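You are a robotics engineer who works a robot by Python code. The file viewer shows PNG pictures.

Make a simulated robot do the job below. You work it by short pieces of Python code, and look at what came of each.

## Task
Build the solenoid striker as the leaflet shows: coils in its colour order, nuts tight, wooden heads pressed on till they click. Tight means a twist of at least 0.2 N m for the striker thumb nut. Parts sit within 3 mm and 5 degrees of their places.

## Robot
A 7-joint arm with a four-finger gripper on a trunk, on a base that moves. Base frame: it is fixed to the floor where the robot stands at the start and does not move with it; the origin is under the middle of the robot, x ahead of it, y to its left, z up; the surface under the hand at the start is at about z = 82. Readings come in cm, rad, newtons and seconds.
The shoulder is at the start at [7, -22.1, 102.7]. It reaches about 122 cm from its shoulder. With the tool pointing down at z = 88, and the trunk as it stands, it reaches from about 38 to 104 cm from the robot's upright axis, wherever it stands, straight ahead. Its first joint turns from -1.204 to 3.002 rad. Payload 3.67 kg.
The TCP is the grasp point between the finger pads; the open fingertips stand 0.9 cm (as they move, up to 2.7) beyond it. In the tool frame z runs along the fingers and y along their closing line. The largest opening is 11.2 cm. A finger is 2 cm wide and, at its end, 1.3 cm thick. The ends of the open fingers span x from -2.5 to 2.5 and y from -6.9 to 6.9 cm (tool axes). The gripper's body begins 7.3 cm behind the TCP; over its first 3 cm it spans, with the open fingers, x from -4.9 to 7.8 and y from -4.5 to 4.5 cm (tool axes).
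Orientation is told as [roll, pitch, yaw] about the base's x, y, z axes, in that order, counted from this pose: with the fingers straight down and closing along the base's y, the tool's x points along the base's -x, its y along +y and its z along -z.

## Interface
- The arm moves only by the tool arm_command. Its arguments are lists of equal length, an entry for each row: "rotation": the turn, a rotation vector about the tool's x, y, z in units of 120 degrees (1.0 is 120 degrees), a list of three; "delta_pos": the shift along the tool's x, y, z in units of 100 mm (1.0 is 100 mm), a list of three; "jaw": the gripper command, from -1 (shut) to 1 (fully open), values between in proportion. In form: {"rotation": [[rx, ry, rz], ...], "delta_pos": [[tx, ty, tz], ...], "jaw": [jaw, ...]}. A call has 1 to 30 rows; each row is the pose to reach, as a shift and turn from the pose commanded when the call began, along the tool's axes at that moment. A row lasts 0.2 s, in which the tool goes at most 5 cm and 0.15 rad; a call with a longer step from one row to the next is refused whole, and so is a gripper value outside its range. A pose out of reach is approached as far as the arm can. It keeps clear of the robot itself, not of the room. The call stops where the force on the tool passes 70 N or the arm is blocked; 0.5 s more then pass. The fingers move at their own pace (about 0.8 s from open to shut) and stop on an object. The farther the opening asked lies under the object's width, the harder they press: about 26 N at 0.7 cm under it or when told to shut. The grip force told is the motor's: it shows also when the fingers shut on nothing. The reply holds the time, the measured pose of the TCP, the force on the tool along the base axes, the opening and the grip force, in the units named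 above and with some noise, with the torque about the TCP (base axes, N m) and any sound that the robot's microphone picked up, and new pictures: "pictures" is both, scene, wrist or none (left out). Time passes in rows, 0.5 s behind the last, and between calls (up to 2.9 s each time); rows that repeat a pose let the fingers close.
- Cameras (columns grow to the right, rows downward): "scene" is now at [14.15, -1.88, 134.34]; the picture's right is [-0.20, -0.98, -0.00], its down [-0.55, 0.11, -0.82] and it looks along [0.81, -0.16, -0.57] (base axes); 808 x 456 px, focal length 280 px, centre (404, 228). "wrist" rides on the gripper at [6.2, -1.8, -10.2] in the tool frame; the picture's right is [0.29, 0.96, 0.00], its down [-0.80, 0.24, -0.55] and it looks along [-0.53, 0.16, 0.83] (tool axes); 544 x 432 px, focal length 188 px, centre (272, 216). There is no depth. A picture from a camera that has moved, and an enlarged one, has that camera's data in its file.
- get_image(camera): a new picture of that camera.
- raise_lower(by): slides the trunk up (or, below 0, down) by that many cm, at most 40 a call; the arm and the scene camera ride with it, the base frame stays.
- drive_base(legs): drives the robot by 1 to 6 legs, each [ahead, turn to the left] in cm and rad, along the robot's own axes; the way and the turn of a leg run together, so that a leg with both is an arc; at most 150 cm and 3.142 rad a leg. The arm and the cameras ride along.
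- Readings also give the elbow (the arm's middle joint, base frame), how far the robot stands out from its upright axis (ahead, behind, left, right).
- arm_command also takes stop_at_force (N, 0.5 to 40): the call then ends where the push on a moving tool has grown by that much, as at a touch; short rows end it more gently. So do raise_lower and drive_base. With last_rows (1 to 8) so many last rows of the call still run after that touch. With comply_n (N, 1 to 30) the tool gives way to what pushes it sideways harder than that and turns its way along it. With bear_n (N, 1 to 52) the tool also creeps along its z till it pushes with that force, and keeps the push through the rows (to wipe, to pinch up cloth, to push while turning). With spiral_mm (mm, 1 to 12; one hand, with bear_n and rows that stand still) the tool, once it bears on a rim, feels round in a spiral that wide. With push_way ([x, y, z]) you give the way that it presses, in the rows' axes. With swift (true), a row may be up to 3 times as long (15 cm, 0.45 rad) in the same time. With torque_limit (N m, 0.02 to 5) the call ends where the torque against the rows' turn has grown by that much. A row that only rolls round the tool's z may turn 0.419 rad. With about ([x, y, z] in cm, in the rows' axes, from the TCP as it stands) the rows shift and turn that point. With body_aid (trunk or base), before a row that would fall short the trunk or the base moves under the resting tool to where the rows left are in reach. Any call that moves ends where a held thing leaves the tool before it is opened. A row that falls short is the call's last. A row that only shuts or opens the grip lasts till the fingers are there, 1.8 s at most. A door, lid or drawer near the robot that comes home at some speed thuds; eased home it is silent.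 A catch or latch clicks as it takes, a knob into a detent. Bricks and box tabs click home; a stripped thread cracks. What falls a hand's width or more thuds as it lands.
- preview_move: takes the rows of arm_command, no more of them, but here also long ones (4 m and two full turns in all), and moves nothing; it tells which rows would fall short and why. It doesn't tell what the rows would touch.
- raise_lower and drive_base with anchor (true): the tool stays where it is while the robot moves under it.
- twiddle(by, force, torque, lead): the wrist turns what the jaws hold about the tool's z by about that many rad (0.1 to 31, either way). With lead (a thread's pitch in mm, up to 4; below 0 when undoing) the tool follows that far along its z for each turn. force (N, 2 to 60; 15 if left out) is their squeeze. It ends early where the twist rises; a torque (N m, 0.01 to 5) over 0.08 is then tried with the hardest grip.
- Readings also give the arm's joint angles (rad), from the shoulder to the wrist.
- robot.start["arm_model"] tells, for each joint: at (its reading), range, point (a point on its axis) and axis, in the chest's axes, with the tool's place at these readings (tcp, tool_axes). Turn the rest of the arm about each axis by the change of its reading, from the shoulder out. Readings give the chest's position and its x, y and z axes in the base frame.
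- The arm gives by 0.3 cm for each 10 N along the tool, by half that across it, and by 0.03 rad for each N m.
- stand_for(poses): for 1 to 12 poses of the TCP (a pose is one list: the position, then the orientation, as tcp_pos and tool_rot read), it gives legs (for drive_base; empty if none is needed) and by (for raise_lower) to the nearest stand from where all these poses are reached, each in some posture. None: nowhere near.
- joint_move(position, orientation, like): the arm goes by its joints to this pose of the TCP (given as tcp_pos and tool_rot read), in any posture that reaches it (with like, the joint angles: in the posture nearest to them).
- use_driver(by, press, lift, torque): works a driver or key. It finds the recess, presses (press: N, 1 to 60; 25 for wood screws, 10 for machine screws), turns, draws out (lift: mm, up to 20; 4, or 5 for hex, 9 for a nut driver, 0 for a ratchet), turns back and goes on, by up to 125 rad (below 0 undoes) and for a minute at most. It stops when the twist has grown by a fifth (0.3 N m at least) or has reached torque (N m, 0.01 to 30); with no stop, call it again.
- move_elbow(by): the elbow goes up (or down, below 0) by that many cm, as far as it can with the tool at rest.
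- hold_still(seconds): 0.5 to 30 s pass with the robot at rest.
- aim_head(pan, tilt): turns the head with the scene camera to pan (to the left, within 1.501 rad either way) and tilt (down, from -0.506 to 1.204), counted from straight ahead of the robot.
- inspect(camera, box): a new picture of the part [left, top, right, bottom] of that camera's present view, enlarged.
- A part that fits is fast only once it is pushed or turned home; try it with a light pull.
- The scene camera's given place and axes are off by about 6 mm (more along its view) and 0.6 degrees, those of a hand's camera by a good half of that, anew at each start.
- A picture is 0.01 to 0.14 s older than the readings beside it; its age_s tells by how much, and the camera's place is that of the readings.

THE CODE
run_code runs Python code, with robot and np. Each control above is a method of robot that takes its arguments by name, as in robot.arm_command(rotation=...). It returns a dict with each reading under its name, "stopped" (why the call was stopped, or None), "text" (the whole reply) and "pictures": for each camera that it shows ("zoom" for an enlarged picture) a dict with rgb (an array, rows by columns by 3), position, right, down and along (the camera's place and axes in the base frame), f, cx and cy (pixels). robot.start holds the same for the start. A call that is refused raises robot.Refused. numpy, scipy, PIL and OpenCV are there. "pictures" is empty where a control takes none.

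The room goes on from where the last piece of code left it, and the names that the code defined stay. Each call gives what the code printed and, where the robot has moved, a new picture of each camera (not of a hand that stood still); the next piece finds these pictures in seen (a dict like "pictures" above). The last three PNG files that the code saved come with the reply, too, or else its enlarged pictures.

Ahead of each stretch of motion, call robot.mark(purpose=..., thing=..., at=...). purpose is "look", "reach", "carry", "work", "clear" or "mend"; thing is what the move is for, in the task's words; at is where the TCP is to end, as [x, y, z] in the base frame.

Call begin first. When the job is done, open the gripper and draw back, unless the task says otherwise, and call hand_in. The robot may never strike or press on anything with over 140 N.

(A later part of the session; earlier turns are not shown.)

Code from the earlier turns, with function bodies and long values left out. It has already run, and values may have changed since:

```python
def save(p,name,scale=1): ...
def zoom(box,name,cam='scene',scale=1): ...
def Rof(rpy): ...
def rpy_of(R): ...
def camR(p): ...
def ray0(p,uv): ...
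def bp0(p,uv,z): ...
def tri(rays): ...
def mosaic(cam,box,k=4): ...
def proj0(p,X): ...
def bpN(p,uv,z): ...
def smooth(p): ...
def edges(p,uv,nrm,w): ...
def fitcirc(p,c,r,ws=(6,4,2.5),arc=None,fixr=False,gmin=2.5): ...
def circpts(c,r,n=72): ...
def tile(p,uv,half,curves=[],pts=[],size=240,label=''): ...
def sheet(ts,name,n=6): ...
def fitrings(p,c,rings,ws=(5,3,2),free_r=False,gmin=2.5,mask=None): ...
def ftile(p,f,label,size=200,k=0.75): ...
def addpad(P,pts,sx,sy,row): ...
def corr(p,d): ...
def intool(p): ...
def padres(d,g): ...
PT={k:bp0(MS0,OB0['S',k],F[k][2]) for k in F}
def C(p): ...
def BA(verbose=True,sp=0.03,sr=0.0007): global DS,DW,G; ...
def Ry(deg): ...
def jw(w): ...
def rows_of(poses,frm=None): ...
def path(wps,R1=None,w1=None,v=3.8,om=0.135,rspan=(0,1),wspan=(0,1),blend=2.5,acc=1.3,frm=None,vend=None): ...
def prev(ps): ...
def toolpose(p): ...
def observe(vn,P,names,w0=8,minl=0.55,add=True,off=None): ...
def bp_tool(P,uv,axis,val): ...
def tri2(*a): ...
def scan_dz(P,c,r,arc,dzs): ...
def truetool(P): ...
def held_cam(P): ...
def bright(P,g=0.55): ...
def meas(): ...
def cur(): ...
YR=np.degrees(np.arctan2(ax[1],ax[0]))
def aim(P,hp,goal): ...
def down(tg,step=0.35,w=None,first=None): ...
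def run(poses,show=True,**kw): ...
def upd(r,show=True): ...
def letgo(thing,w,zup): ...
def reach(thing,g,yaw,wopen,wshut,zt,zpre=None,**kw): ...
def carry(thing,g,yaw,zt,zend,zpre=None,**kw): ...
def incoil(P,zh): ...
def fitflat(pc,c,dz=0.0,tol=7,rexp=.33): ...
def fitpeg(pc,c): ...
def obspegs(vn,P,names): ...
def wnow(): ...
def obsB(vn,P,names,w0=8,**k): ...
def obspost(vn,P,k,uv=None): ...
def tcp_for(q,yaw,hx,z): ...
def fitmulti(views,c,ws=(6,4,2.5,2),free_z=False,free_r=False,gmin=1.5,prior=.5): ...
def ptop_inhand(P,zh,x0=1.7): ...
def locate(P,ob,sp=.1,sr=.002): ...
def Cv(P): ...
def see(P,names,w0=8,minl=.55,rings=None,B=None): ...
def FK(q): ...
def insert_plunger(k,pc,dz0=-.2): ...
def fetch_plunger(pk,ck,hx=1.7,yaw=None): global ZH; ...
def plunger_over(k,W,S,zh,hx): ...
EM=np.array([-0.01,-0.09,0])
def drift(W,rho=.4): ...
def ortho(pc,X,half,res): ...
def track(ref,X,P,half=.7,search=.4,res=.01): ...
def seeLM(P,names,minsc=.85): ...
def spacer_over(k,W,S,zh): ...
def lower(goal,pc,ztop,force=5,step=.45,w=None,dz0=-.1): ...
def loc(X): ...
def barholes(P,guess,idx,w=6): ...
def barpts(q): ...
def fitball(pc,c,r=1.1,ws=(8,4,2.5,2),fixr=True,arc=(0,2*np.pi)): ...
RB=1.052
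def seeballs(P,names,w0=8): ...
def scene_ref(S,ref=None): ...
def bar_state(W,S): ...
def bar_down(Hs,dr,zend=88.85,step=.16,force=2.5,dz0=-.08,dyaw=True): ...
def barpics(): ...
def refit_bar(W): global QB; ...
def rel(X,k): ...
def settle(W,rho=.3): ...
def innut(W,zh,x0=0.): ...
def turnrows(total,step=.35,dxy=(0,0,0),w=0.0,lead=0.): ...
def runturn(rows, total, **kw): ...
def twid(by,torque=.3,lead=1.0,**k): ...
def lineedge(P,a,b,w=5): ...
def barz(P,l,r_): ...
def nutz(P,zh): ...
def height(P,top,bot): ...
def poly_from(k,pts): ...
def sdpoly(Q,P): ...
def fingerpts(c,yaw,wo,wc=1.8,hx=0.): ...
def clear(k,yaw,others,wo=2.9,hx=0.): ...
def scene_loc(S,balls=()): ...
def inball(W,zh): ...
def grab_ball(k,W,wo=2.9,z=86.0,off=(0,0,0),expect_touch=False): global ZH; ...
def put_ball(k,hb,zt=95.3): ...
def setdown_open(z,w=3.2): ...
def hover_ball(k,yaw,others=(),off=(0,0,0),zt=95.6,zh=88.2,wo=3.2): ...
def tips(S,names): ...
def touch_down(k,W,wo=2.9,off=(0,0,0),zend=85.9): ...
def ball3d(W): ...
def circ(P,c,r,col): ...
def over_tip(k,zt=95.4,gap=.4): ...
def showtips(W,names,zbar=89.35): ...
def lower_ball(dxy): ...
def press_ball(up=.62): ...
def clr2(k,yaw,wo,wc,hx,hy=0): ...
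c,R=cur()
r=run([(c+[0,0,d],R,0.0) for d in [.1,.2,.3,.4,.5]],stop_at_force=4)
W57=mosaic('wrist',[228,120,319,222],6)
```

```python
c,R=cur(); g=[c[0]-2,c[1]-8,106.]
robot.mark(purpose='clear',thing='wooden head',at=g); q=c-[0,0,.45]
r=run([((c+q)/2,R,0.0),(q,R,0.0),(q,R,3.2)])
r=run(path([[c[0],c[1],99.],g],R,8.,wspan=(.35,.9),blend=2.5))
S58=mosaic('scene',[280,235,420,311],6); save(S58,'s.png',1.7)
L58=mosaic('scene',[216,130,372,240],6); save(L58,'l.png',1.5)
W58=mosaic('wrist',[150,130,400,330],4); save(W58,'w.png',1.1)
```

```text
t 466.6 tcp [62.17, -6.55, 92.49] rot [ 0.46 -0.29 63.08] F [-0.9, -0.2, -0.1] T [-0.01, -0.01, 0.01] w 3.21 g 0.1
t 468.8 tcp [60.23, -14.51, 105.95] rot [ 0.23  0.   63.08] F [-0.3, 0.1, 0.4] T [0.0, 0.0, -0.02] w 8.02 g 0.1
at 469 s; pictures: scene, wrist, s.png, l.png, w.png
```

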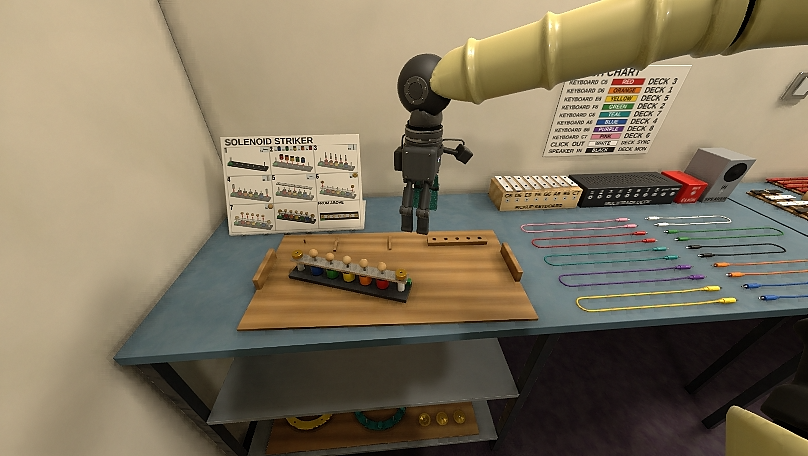

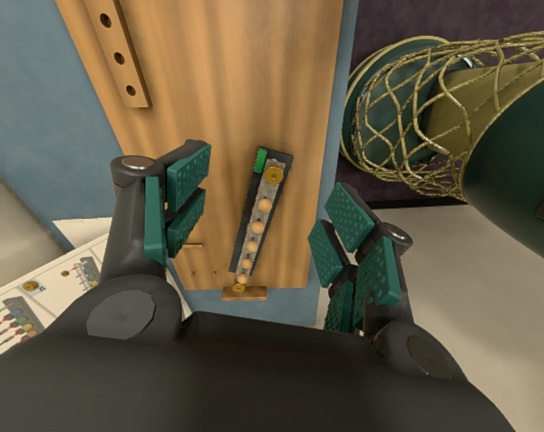

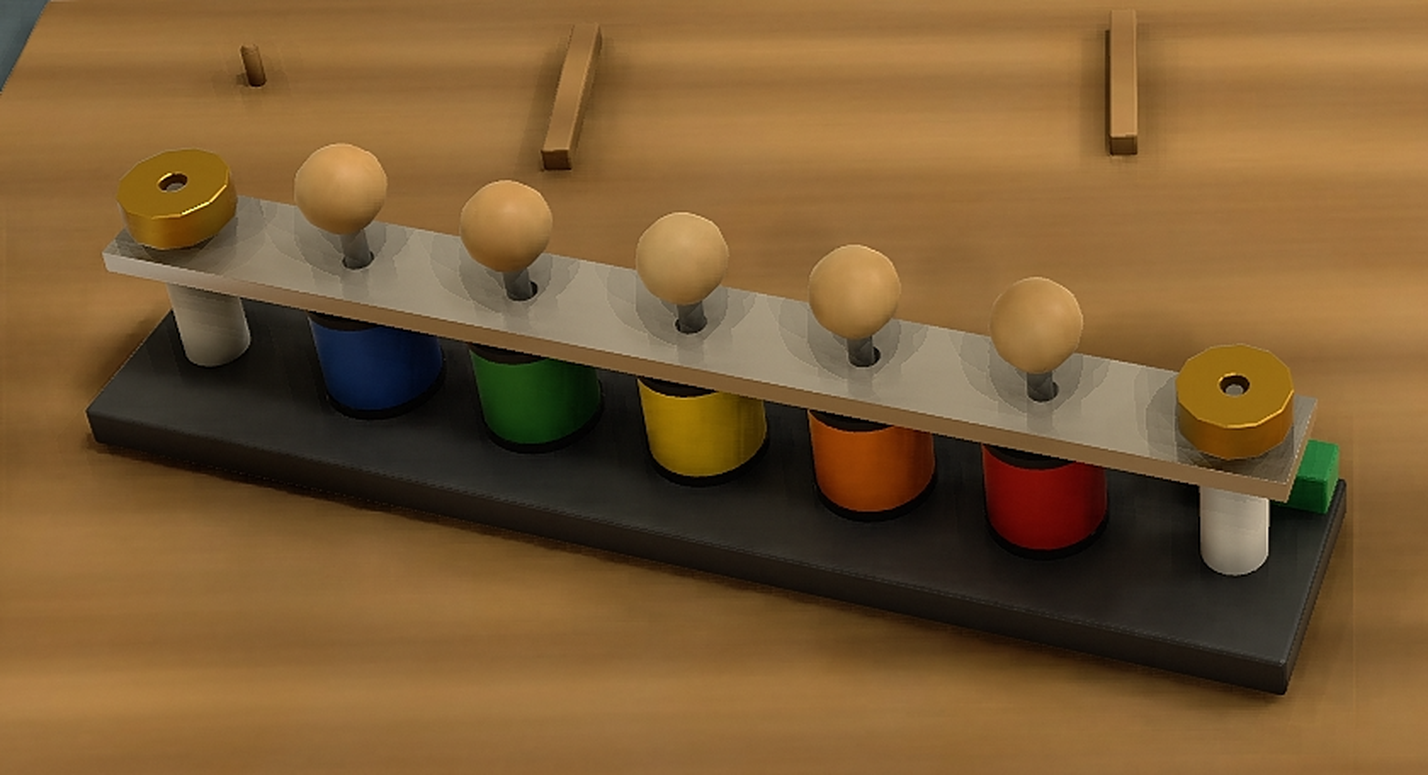

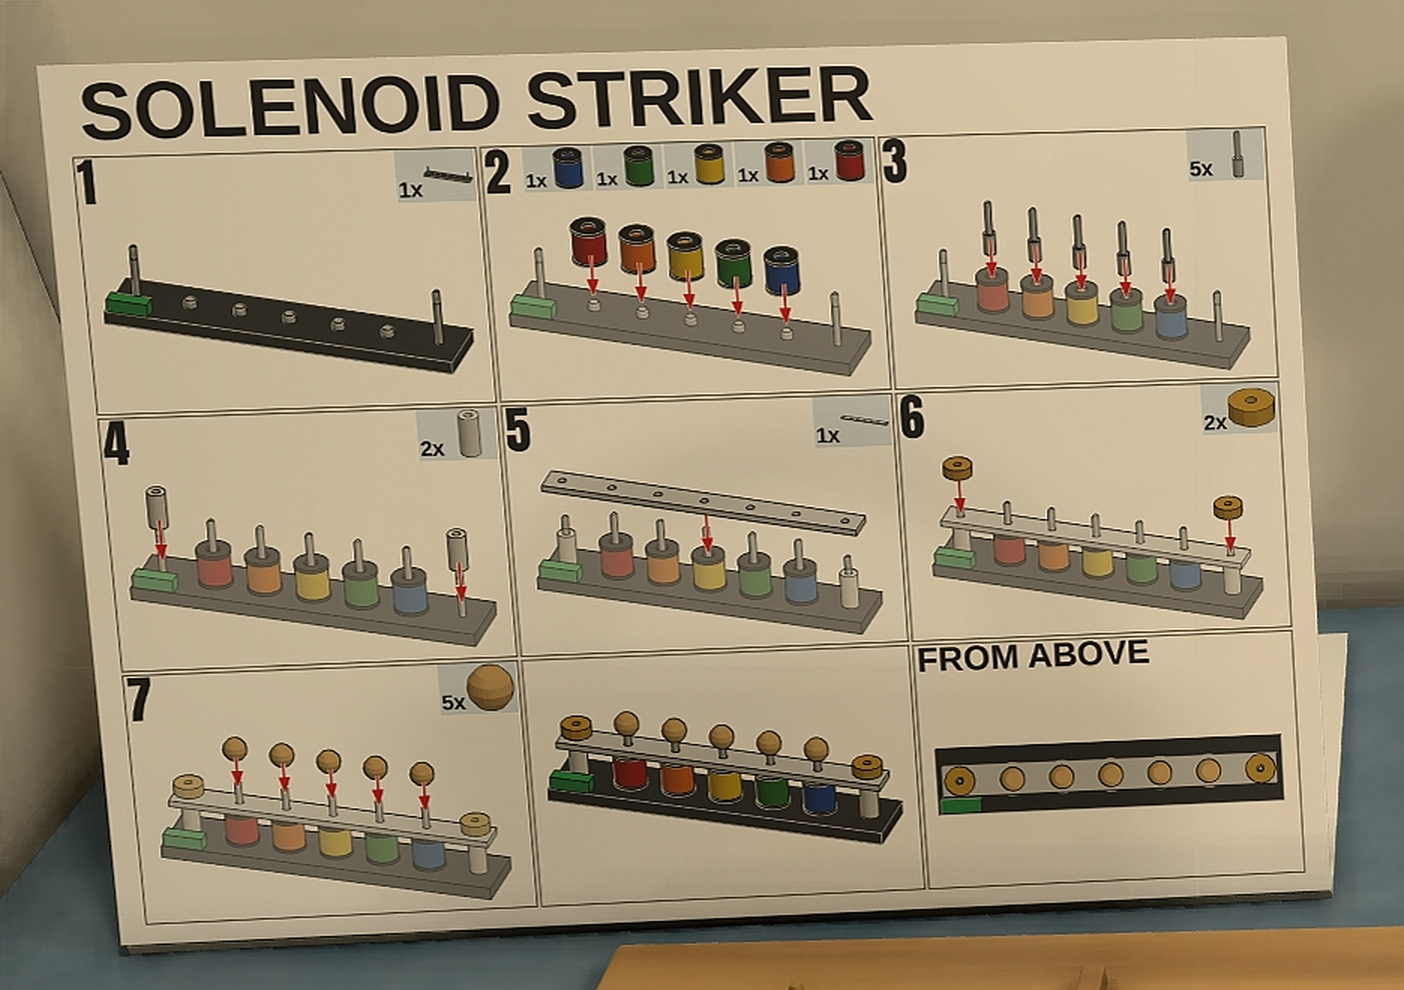

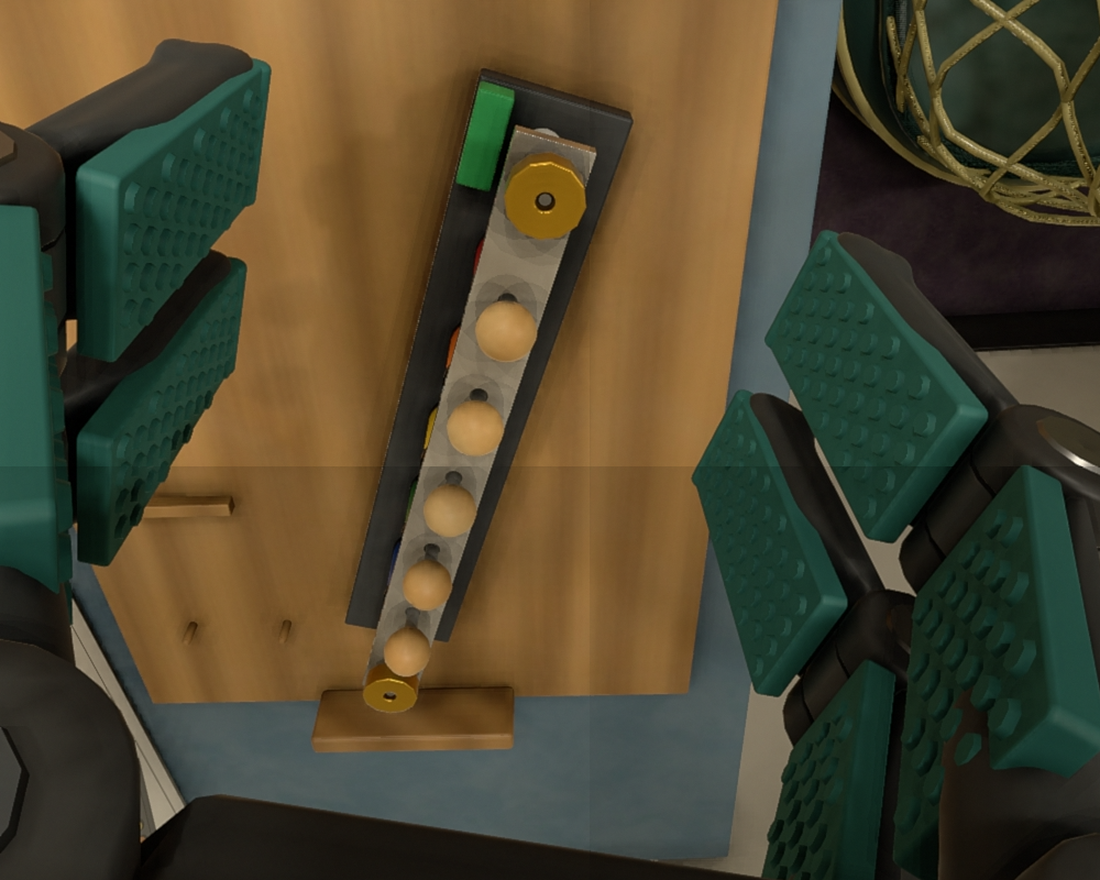

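```python
S59=mosaic('scene',[285,225,419,301],6); scene_loc(S59,[])
W59=mosaic('wrist',[222,140,312,300],6)
out=[]
for k in ['t1','t2','t3','t4','t5']:
    c0=np.r_[PT[k][:2],90.95]; A=np.zeros((3,3)); b=np.zeros(3); inl=[]
    for P in (Cv(S59),Cv(W59)):
        f=fitball(P,c0,RB,ws=(10,5,3,2)); o=np.array(P['position']); d=f['c']-o; d/=np.linalg.norm(d); M=np.eye(3)-np.outer(d,d); A+=M; b+=M@o; inl.append(round(f['inl'],2))
    X=np.linalg.solve(A,b); out.append(X); print(k,X.round(2),inl)
out=np.array(out); i=np.arange(5); fit=np.array([np.polyval(np.polyfit(i,out[:,j],1),i) for j in range(3)]).T; print('off the even row',(out-fit).round(2)); print('pitch',np.linalg.norm(fit[1]-fit[0]))
```

```text
fA [0.   0.03] 0.97   fB [-0.02  0.01] 0.93   fC [-0.03  0.02] 0.92
located scene [ 0.008 -0.005  0.013] [ 0.004  0.005 -0.005] res [0.2 0.2 0.2]
t1 [62.34 -6.32 91.04] [0.96, 0.92]
t2 [64.3  -2.35 91.03] [0.99, 0.97]
t3 [66.18  1.49 91.08] [0.99, 0.97]
t4 [68.15  5.53 91.08] [1.0, 1.0]
t5 [70.05  9.4  91.31] [1.0, 0.99]
off the even row [[-0.01 -0.01  0.05]
 [ 0.02  0.03 -0.02]
 [-0.02 -0.06 -0.03]
 [ 0.02  0.05 -0.09]
 [-0.01 -0.02  0.09]]
pitch 4.379856614097971
at 469 s; pictures: 876_zoom.png, 877_zoom.png, 878_zoom.png
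```

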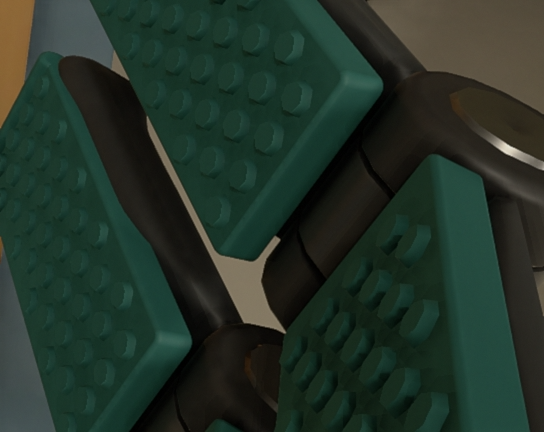

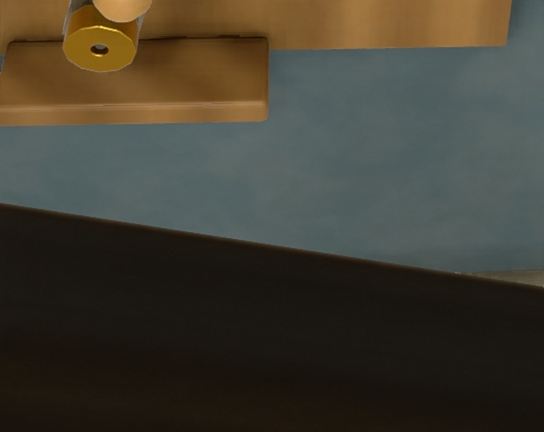

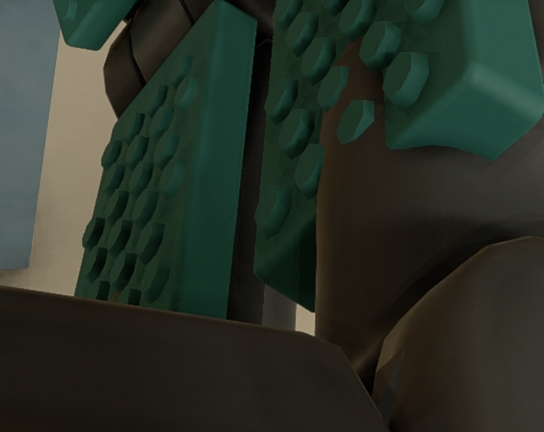

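```python
Z=mosaic('scene',[288,243,358,283],6); save(Z,'z.png',3.2)
Z2=mosaic('wrist',[225,235,275,295],6); save(Z2,'z2.png',3)
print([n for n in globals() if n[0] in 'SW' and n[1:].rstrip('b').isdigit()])
for nm in ['S44','S48','S53','S59']:
    S=globals()[nm]; pc=Cv(S); row=[]
    for k in ['t5','t4','t3','t2','t1']:
        f=fitball(pc,np.r_[PT[k][:2],91.05],RB,ws=(10,5,3,2))
        if f['inl']>.8:
            o=np.array(pc['position']); d=f['c']-o; X=o+d*(91.05-o[2])/d[2]; row.append((k,X[:2].round(2).tolist()))
    print(nm,row)
```

```text
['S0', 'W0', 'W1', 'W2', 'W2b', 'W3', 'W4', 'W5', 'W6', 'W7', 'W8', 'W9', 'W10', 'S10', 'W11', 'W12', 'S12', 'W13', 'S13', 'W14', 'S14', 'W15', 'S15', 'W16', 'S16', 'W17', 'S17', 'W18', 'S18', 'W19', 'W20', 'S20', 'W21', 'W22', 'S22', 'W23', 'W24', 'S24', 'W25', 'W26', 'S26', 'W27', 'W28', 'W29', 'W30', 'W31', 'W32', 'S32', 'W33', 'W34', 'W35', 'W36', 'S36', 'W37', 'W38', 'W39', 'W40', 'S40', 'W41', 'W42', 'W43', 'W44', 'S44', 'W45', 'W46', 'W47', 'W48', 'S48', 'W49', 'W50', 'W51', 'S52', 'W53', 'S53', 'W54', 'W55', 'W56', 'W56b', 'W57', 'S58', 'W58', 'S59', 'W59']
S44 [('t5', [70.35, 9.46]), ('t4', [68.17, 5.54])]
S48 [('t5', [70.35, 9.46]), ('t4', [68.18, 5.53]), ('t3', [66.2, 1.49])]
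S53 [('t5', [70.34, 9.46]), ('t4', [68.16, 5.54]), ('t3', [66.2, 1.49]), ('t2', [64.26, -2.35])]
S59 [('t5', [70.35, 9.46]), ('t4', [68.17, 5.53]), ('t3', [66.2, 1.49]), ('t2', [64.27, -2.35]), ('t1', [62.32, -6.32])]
at 469 s; pictures: z.png, z2.png
```

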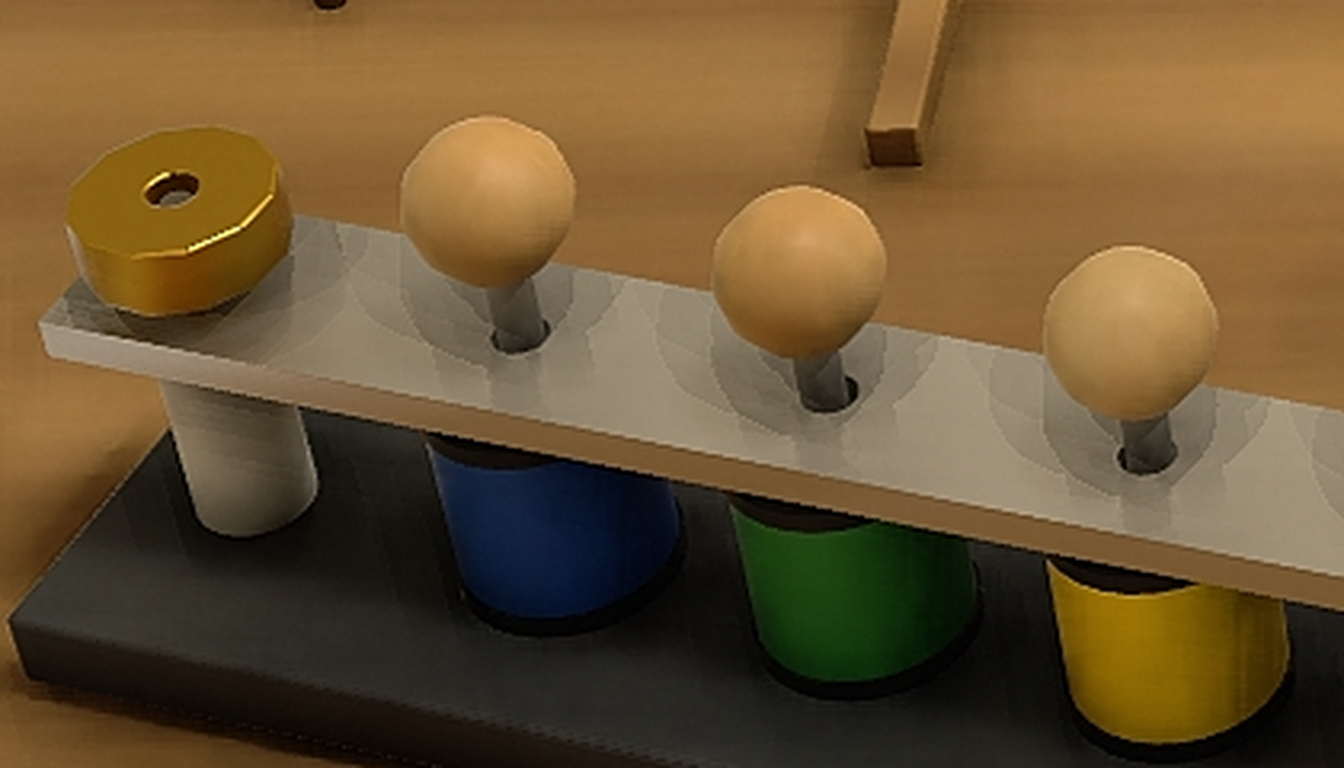

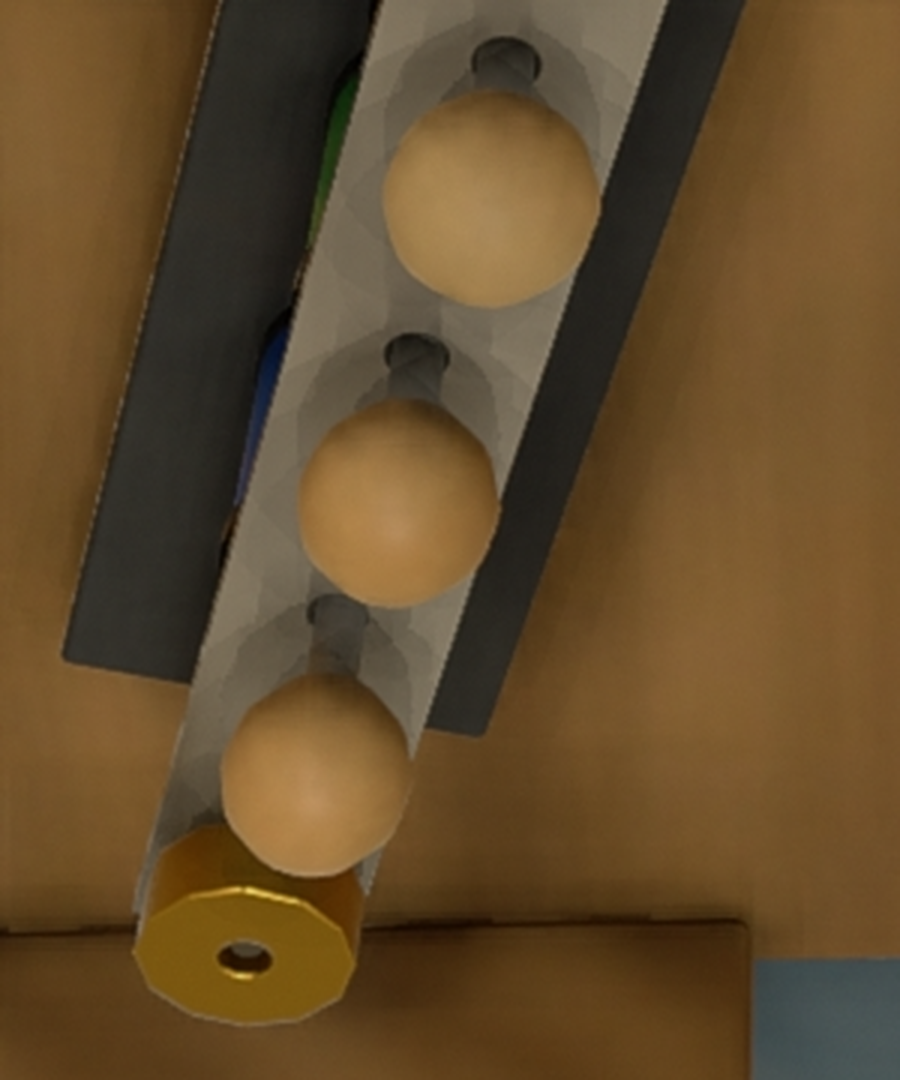

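```python
aY=np.array([np.cos(np.radians(YR)),np.sin(np.radians(YR)),0]); g=np.r_[70.06,9.40,95.3]+1.5*aY-EM*.5
c,R=cur(); robot.mark(purpose='mend',thing='wooden head',at=[g[0],g[1],93.9])
r=run(path([[g[0],g[1],99.5],g],Ry(YR),0.0,wspan=(.05,.6),blend=2.5))
Z=mosaic('scene',[288,232,358,283],6); save(Z,'z.png',2.4)
W60=mosaic('wrist',[228,120,319,222],6); save(W60,'w.png',1.2); print(toolpose(W60)[0]-1.5*aY)
```

```text
t 471.6 tcp [71.08, 10.73, 95.39] rot [ 0.11 -0.17 63.2 ] F [-0.1, -0.4, 0.1] T [0.02, 0.03, -0.03] w 0.0 g 21.1
[70.406  9.34  95.427]
at 472 s; pictures: scene, wrist, z.png, w.png
```

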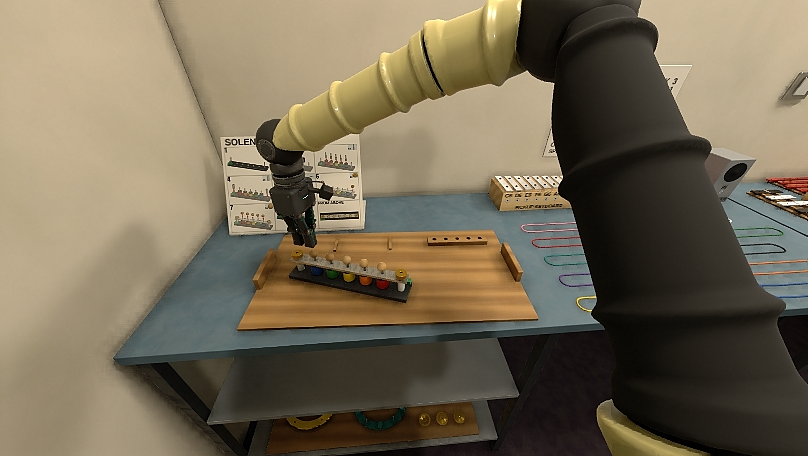

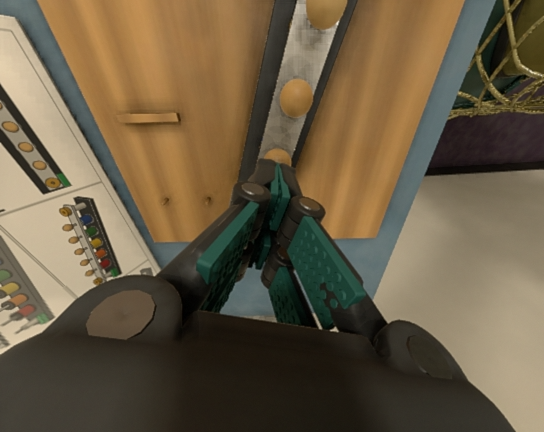

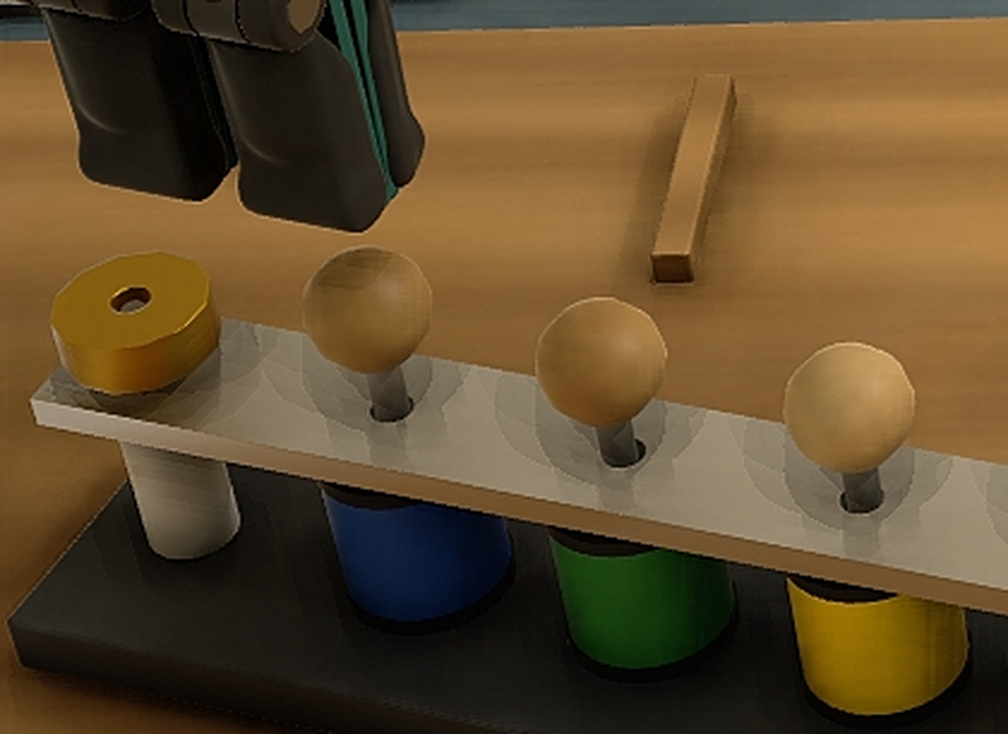

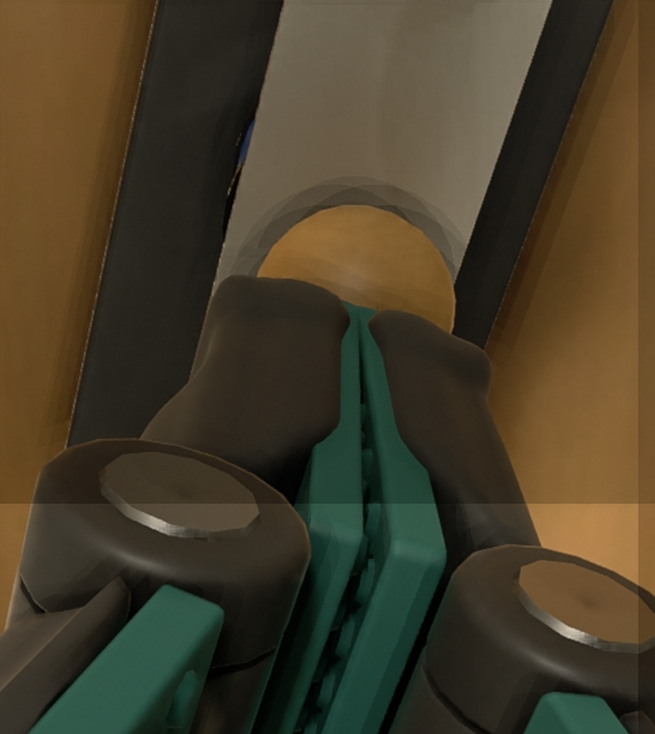

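```python
c,R=cur(); q=c+[-.24,.05,0]
r=run([(np.r_[q[:2],z],R,0.0) for z in [95.0,94.7,94.5,94.35,94.2,94.05,93.9,93.75,93.6,93.45]],stop_at_force=14); print(r['text'][-200:])
Z=mosaic('scene',[288,232,358,283],6); save(Z,'z.png',2.4)
def heads(S=None):
    S=S or mosaic('scene',[285,225,419,301],6); scene_loc(S,[]); pc=Cv(S)
    for k in ['t5','t4','t3','t2','t1']:
        f=fitball(pc,np.r_[PT[k][:2],91.05],RB,ws=(10,5,3,2)); o=np.array(pc['position']); d=f['c']-o; X=o+d*(91.05-o[2])/d[2]; print(k,X[:2].round(2),round(f['inl'],2),end='; ')
heads()
```

```text
t 473.9 tcp [70.67, 10.9, 93.82] rot [ 0.06  0.   63.08] F [0.8, 0.0, 8.0] T [-0.11, 0.05, 0.0] w 0.0 g 18.6
, -0.19, -0.003]
stands out: [76.8, 28.0, 30.0, 35.0]
chest position: [-0.04, -0.05, 103.18]
chest axes: [[1.0, 0.0, 0.0002], [0.0, 1.0, 0.0003], [-0.0002, -0.0003, 1.0]]
head pan, tilt: [-0.199, 0.6]
   fA [0.01 0.04] 0.97   fB [0.   0.02] 0.96   fC [0.   0.02] 0.94
located scene [0.013 0.001 0.016] [ 0.001  0.007 -0.003] res [0.3 0.1 0.1]
t5 [69.96  9.38] 0.67; t4 [68.15  5.51] 0.99; t3 [66.2   1.49] 0.99; t2 [64.26 -2.36] 0.99; t1 [62.32 -6.32] 1.0;
at 474 s; pictures: scene, wrist, z.png
```

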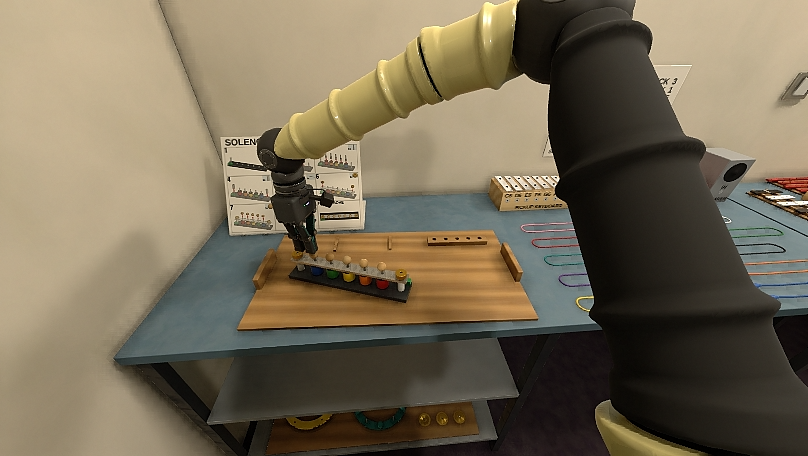

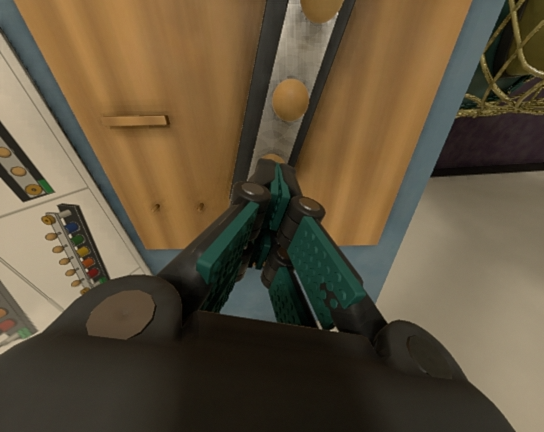

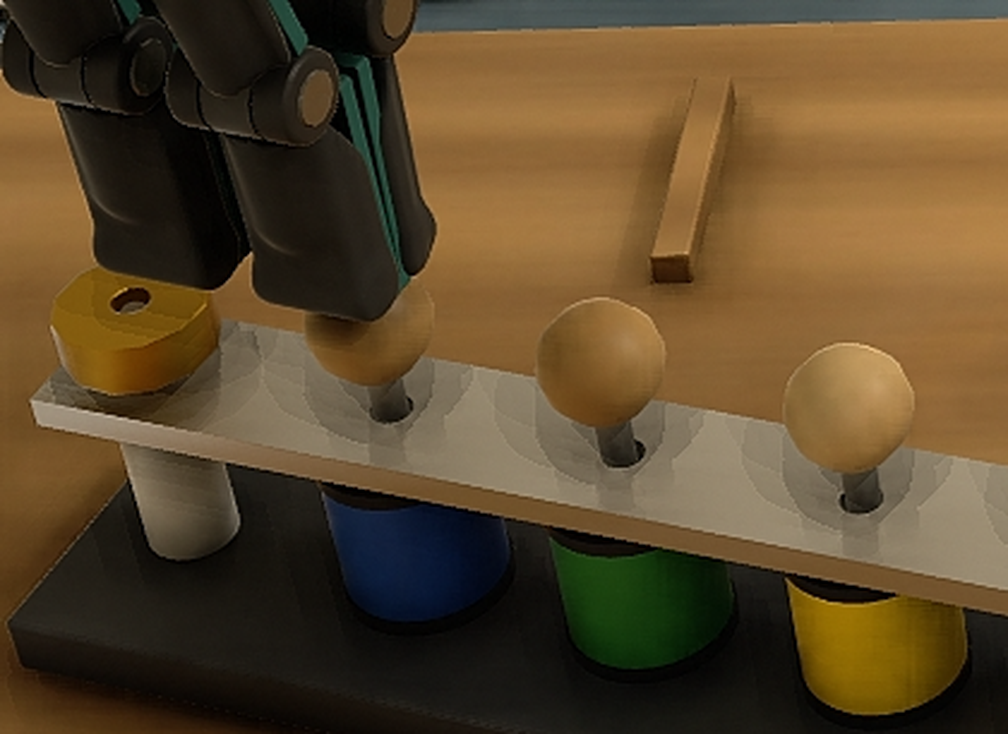

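```python
c,R=cur(); g=[c[0]-5,c[1]-9,107.]
robot.mark(purpose='clear',thing='wooden head',at=g)
r=run(path([[c[0],c[1],100.],g],R,8.,wspan=(.3,.9),blend=2.5))
S61=mosaic('scene',[285,225,419,301],6); scene_loc(S61,[])
W61=mosaic('wrist',[215,40,340,240],6); save(W61,'w.png',.8); save(mosaic('scene',[280,235,420,311],6),'s.png',1.7)
for k in ['t1','t2','t3','t4','t5']:
    c0=np.r_[PT[k][:2],91.05]; A=np.zeros((3,3)); b=np.zeros(3); inl=[]
    try:
        for P in (Cv(S61),Cv(W61)):
            f=fitball(P,c0,RB,ws=(12,5,3,2)); o=np.array(P['position']); d=f['c']-o; d/=np.linalg.norm(d); M=np.eye(3)-np.outer(d,d); A+=M; b+=M@o; inl.append(round(f['inl'],2))
        print(k,np.linalg.solve(A,b).round(2),inl)
    except Exception as e: print(k,'not in view',e)
heads(S61)
```

```text
t 475.9 tcp [65.71, 1.63, 106.89] rot [ 0.29 -0.17 63.2 ] F [0.7, -0.4, -0.2] T [0.0, -0.04, 0.0] w 8.07 g 0.0
   fA [0.01 0.05] 0.95   fB [0.01 0.03] 0.93   fC [-0.02  0.04] 0.93
located scene [0.021 0.    0.012] [ 0.002  0.011 -0.003] res [0.2 0.1 0.2]
t1 [62.26 -6.3  91.11] [1.0, 1.0]
t2 [64.24 -2.34 91.07] [0.97, 0.83]
t3 [66.14  1.51 91.11] [0.99, 1.0]
t4 [68.14  5.55 91.09] [0.99, 0.88]
t5 [70.03  9.41 91.06] [0.97, 0.88]
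   fA [0.01 0.05] 0.95   fB [0.01 0.03] 0.93   fC [-0.02  0.04] 0.93
located scene [0.021 0.    0.012] [ 0.002  0.011 -0.003] res [0.2 0.1 0.2]
t5 [70.01  9.39] 0.97; t4 [68.18  5.54] 0.99; t3 [66.2  1.5] 0.99; t2 [64.26 -2.36] 0.97; t1 [62.33 -6.31] 1.0;
at 476 s; pictures: scene, wrist, w.png, s.png
```

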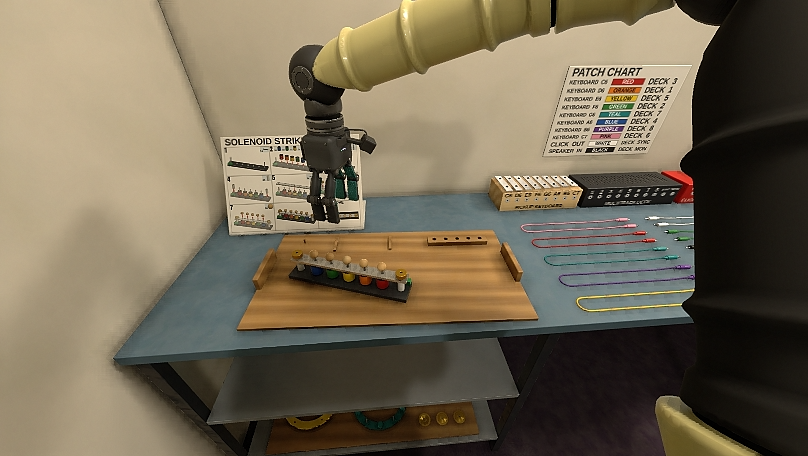

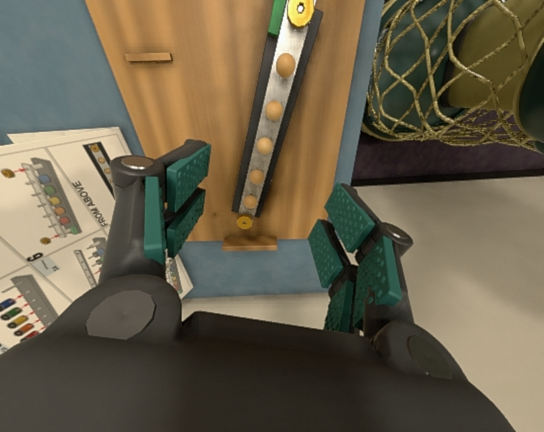

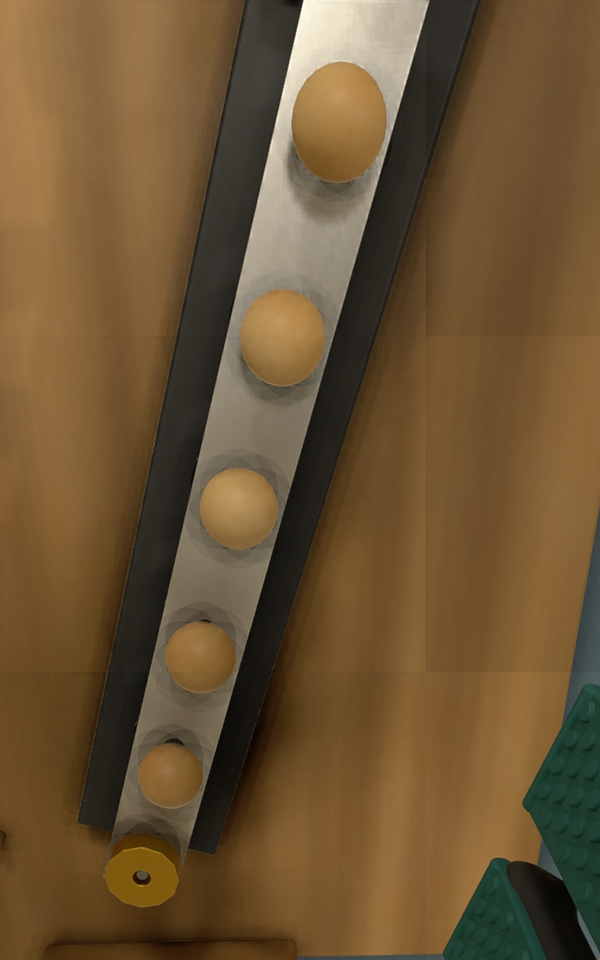

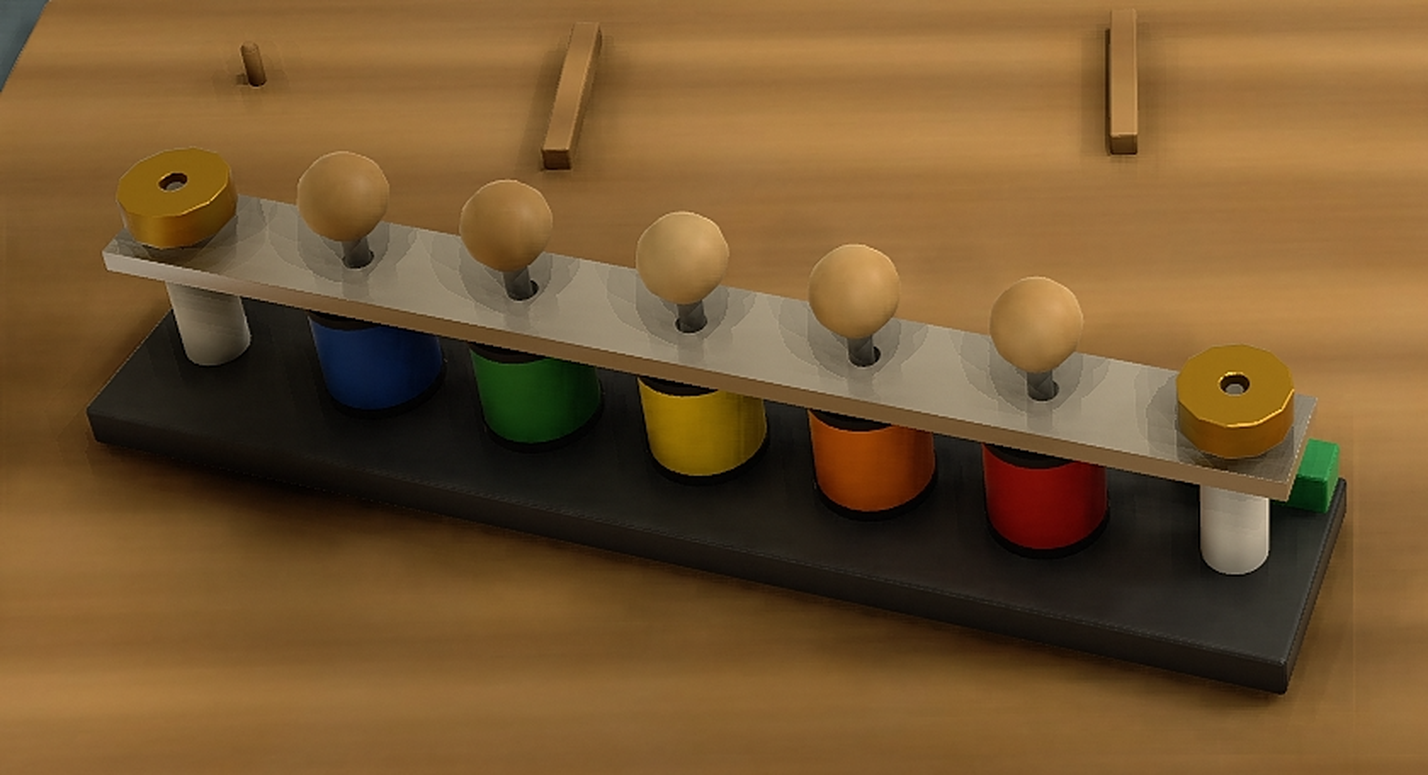

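Request:
hand_in()

```text
Handed in.
```

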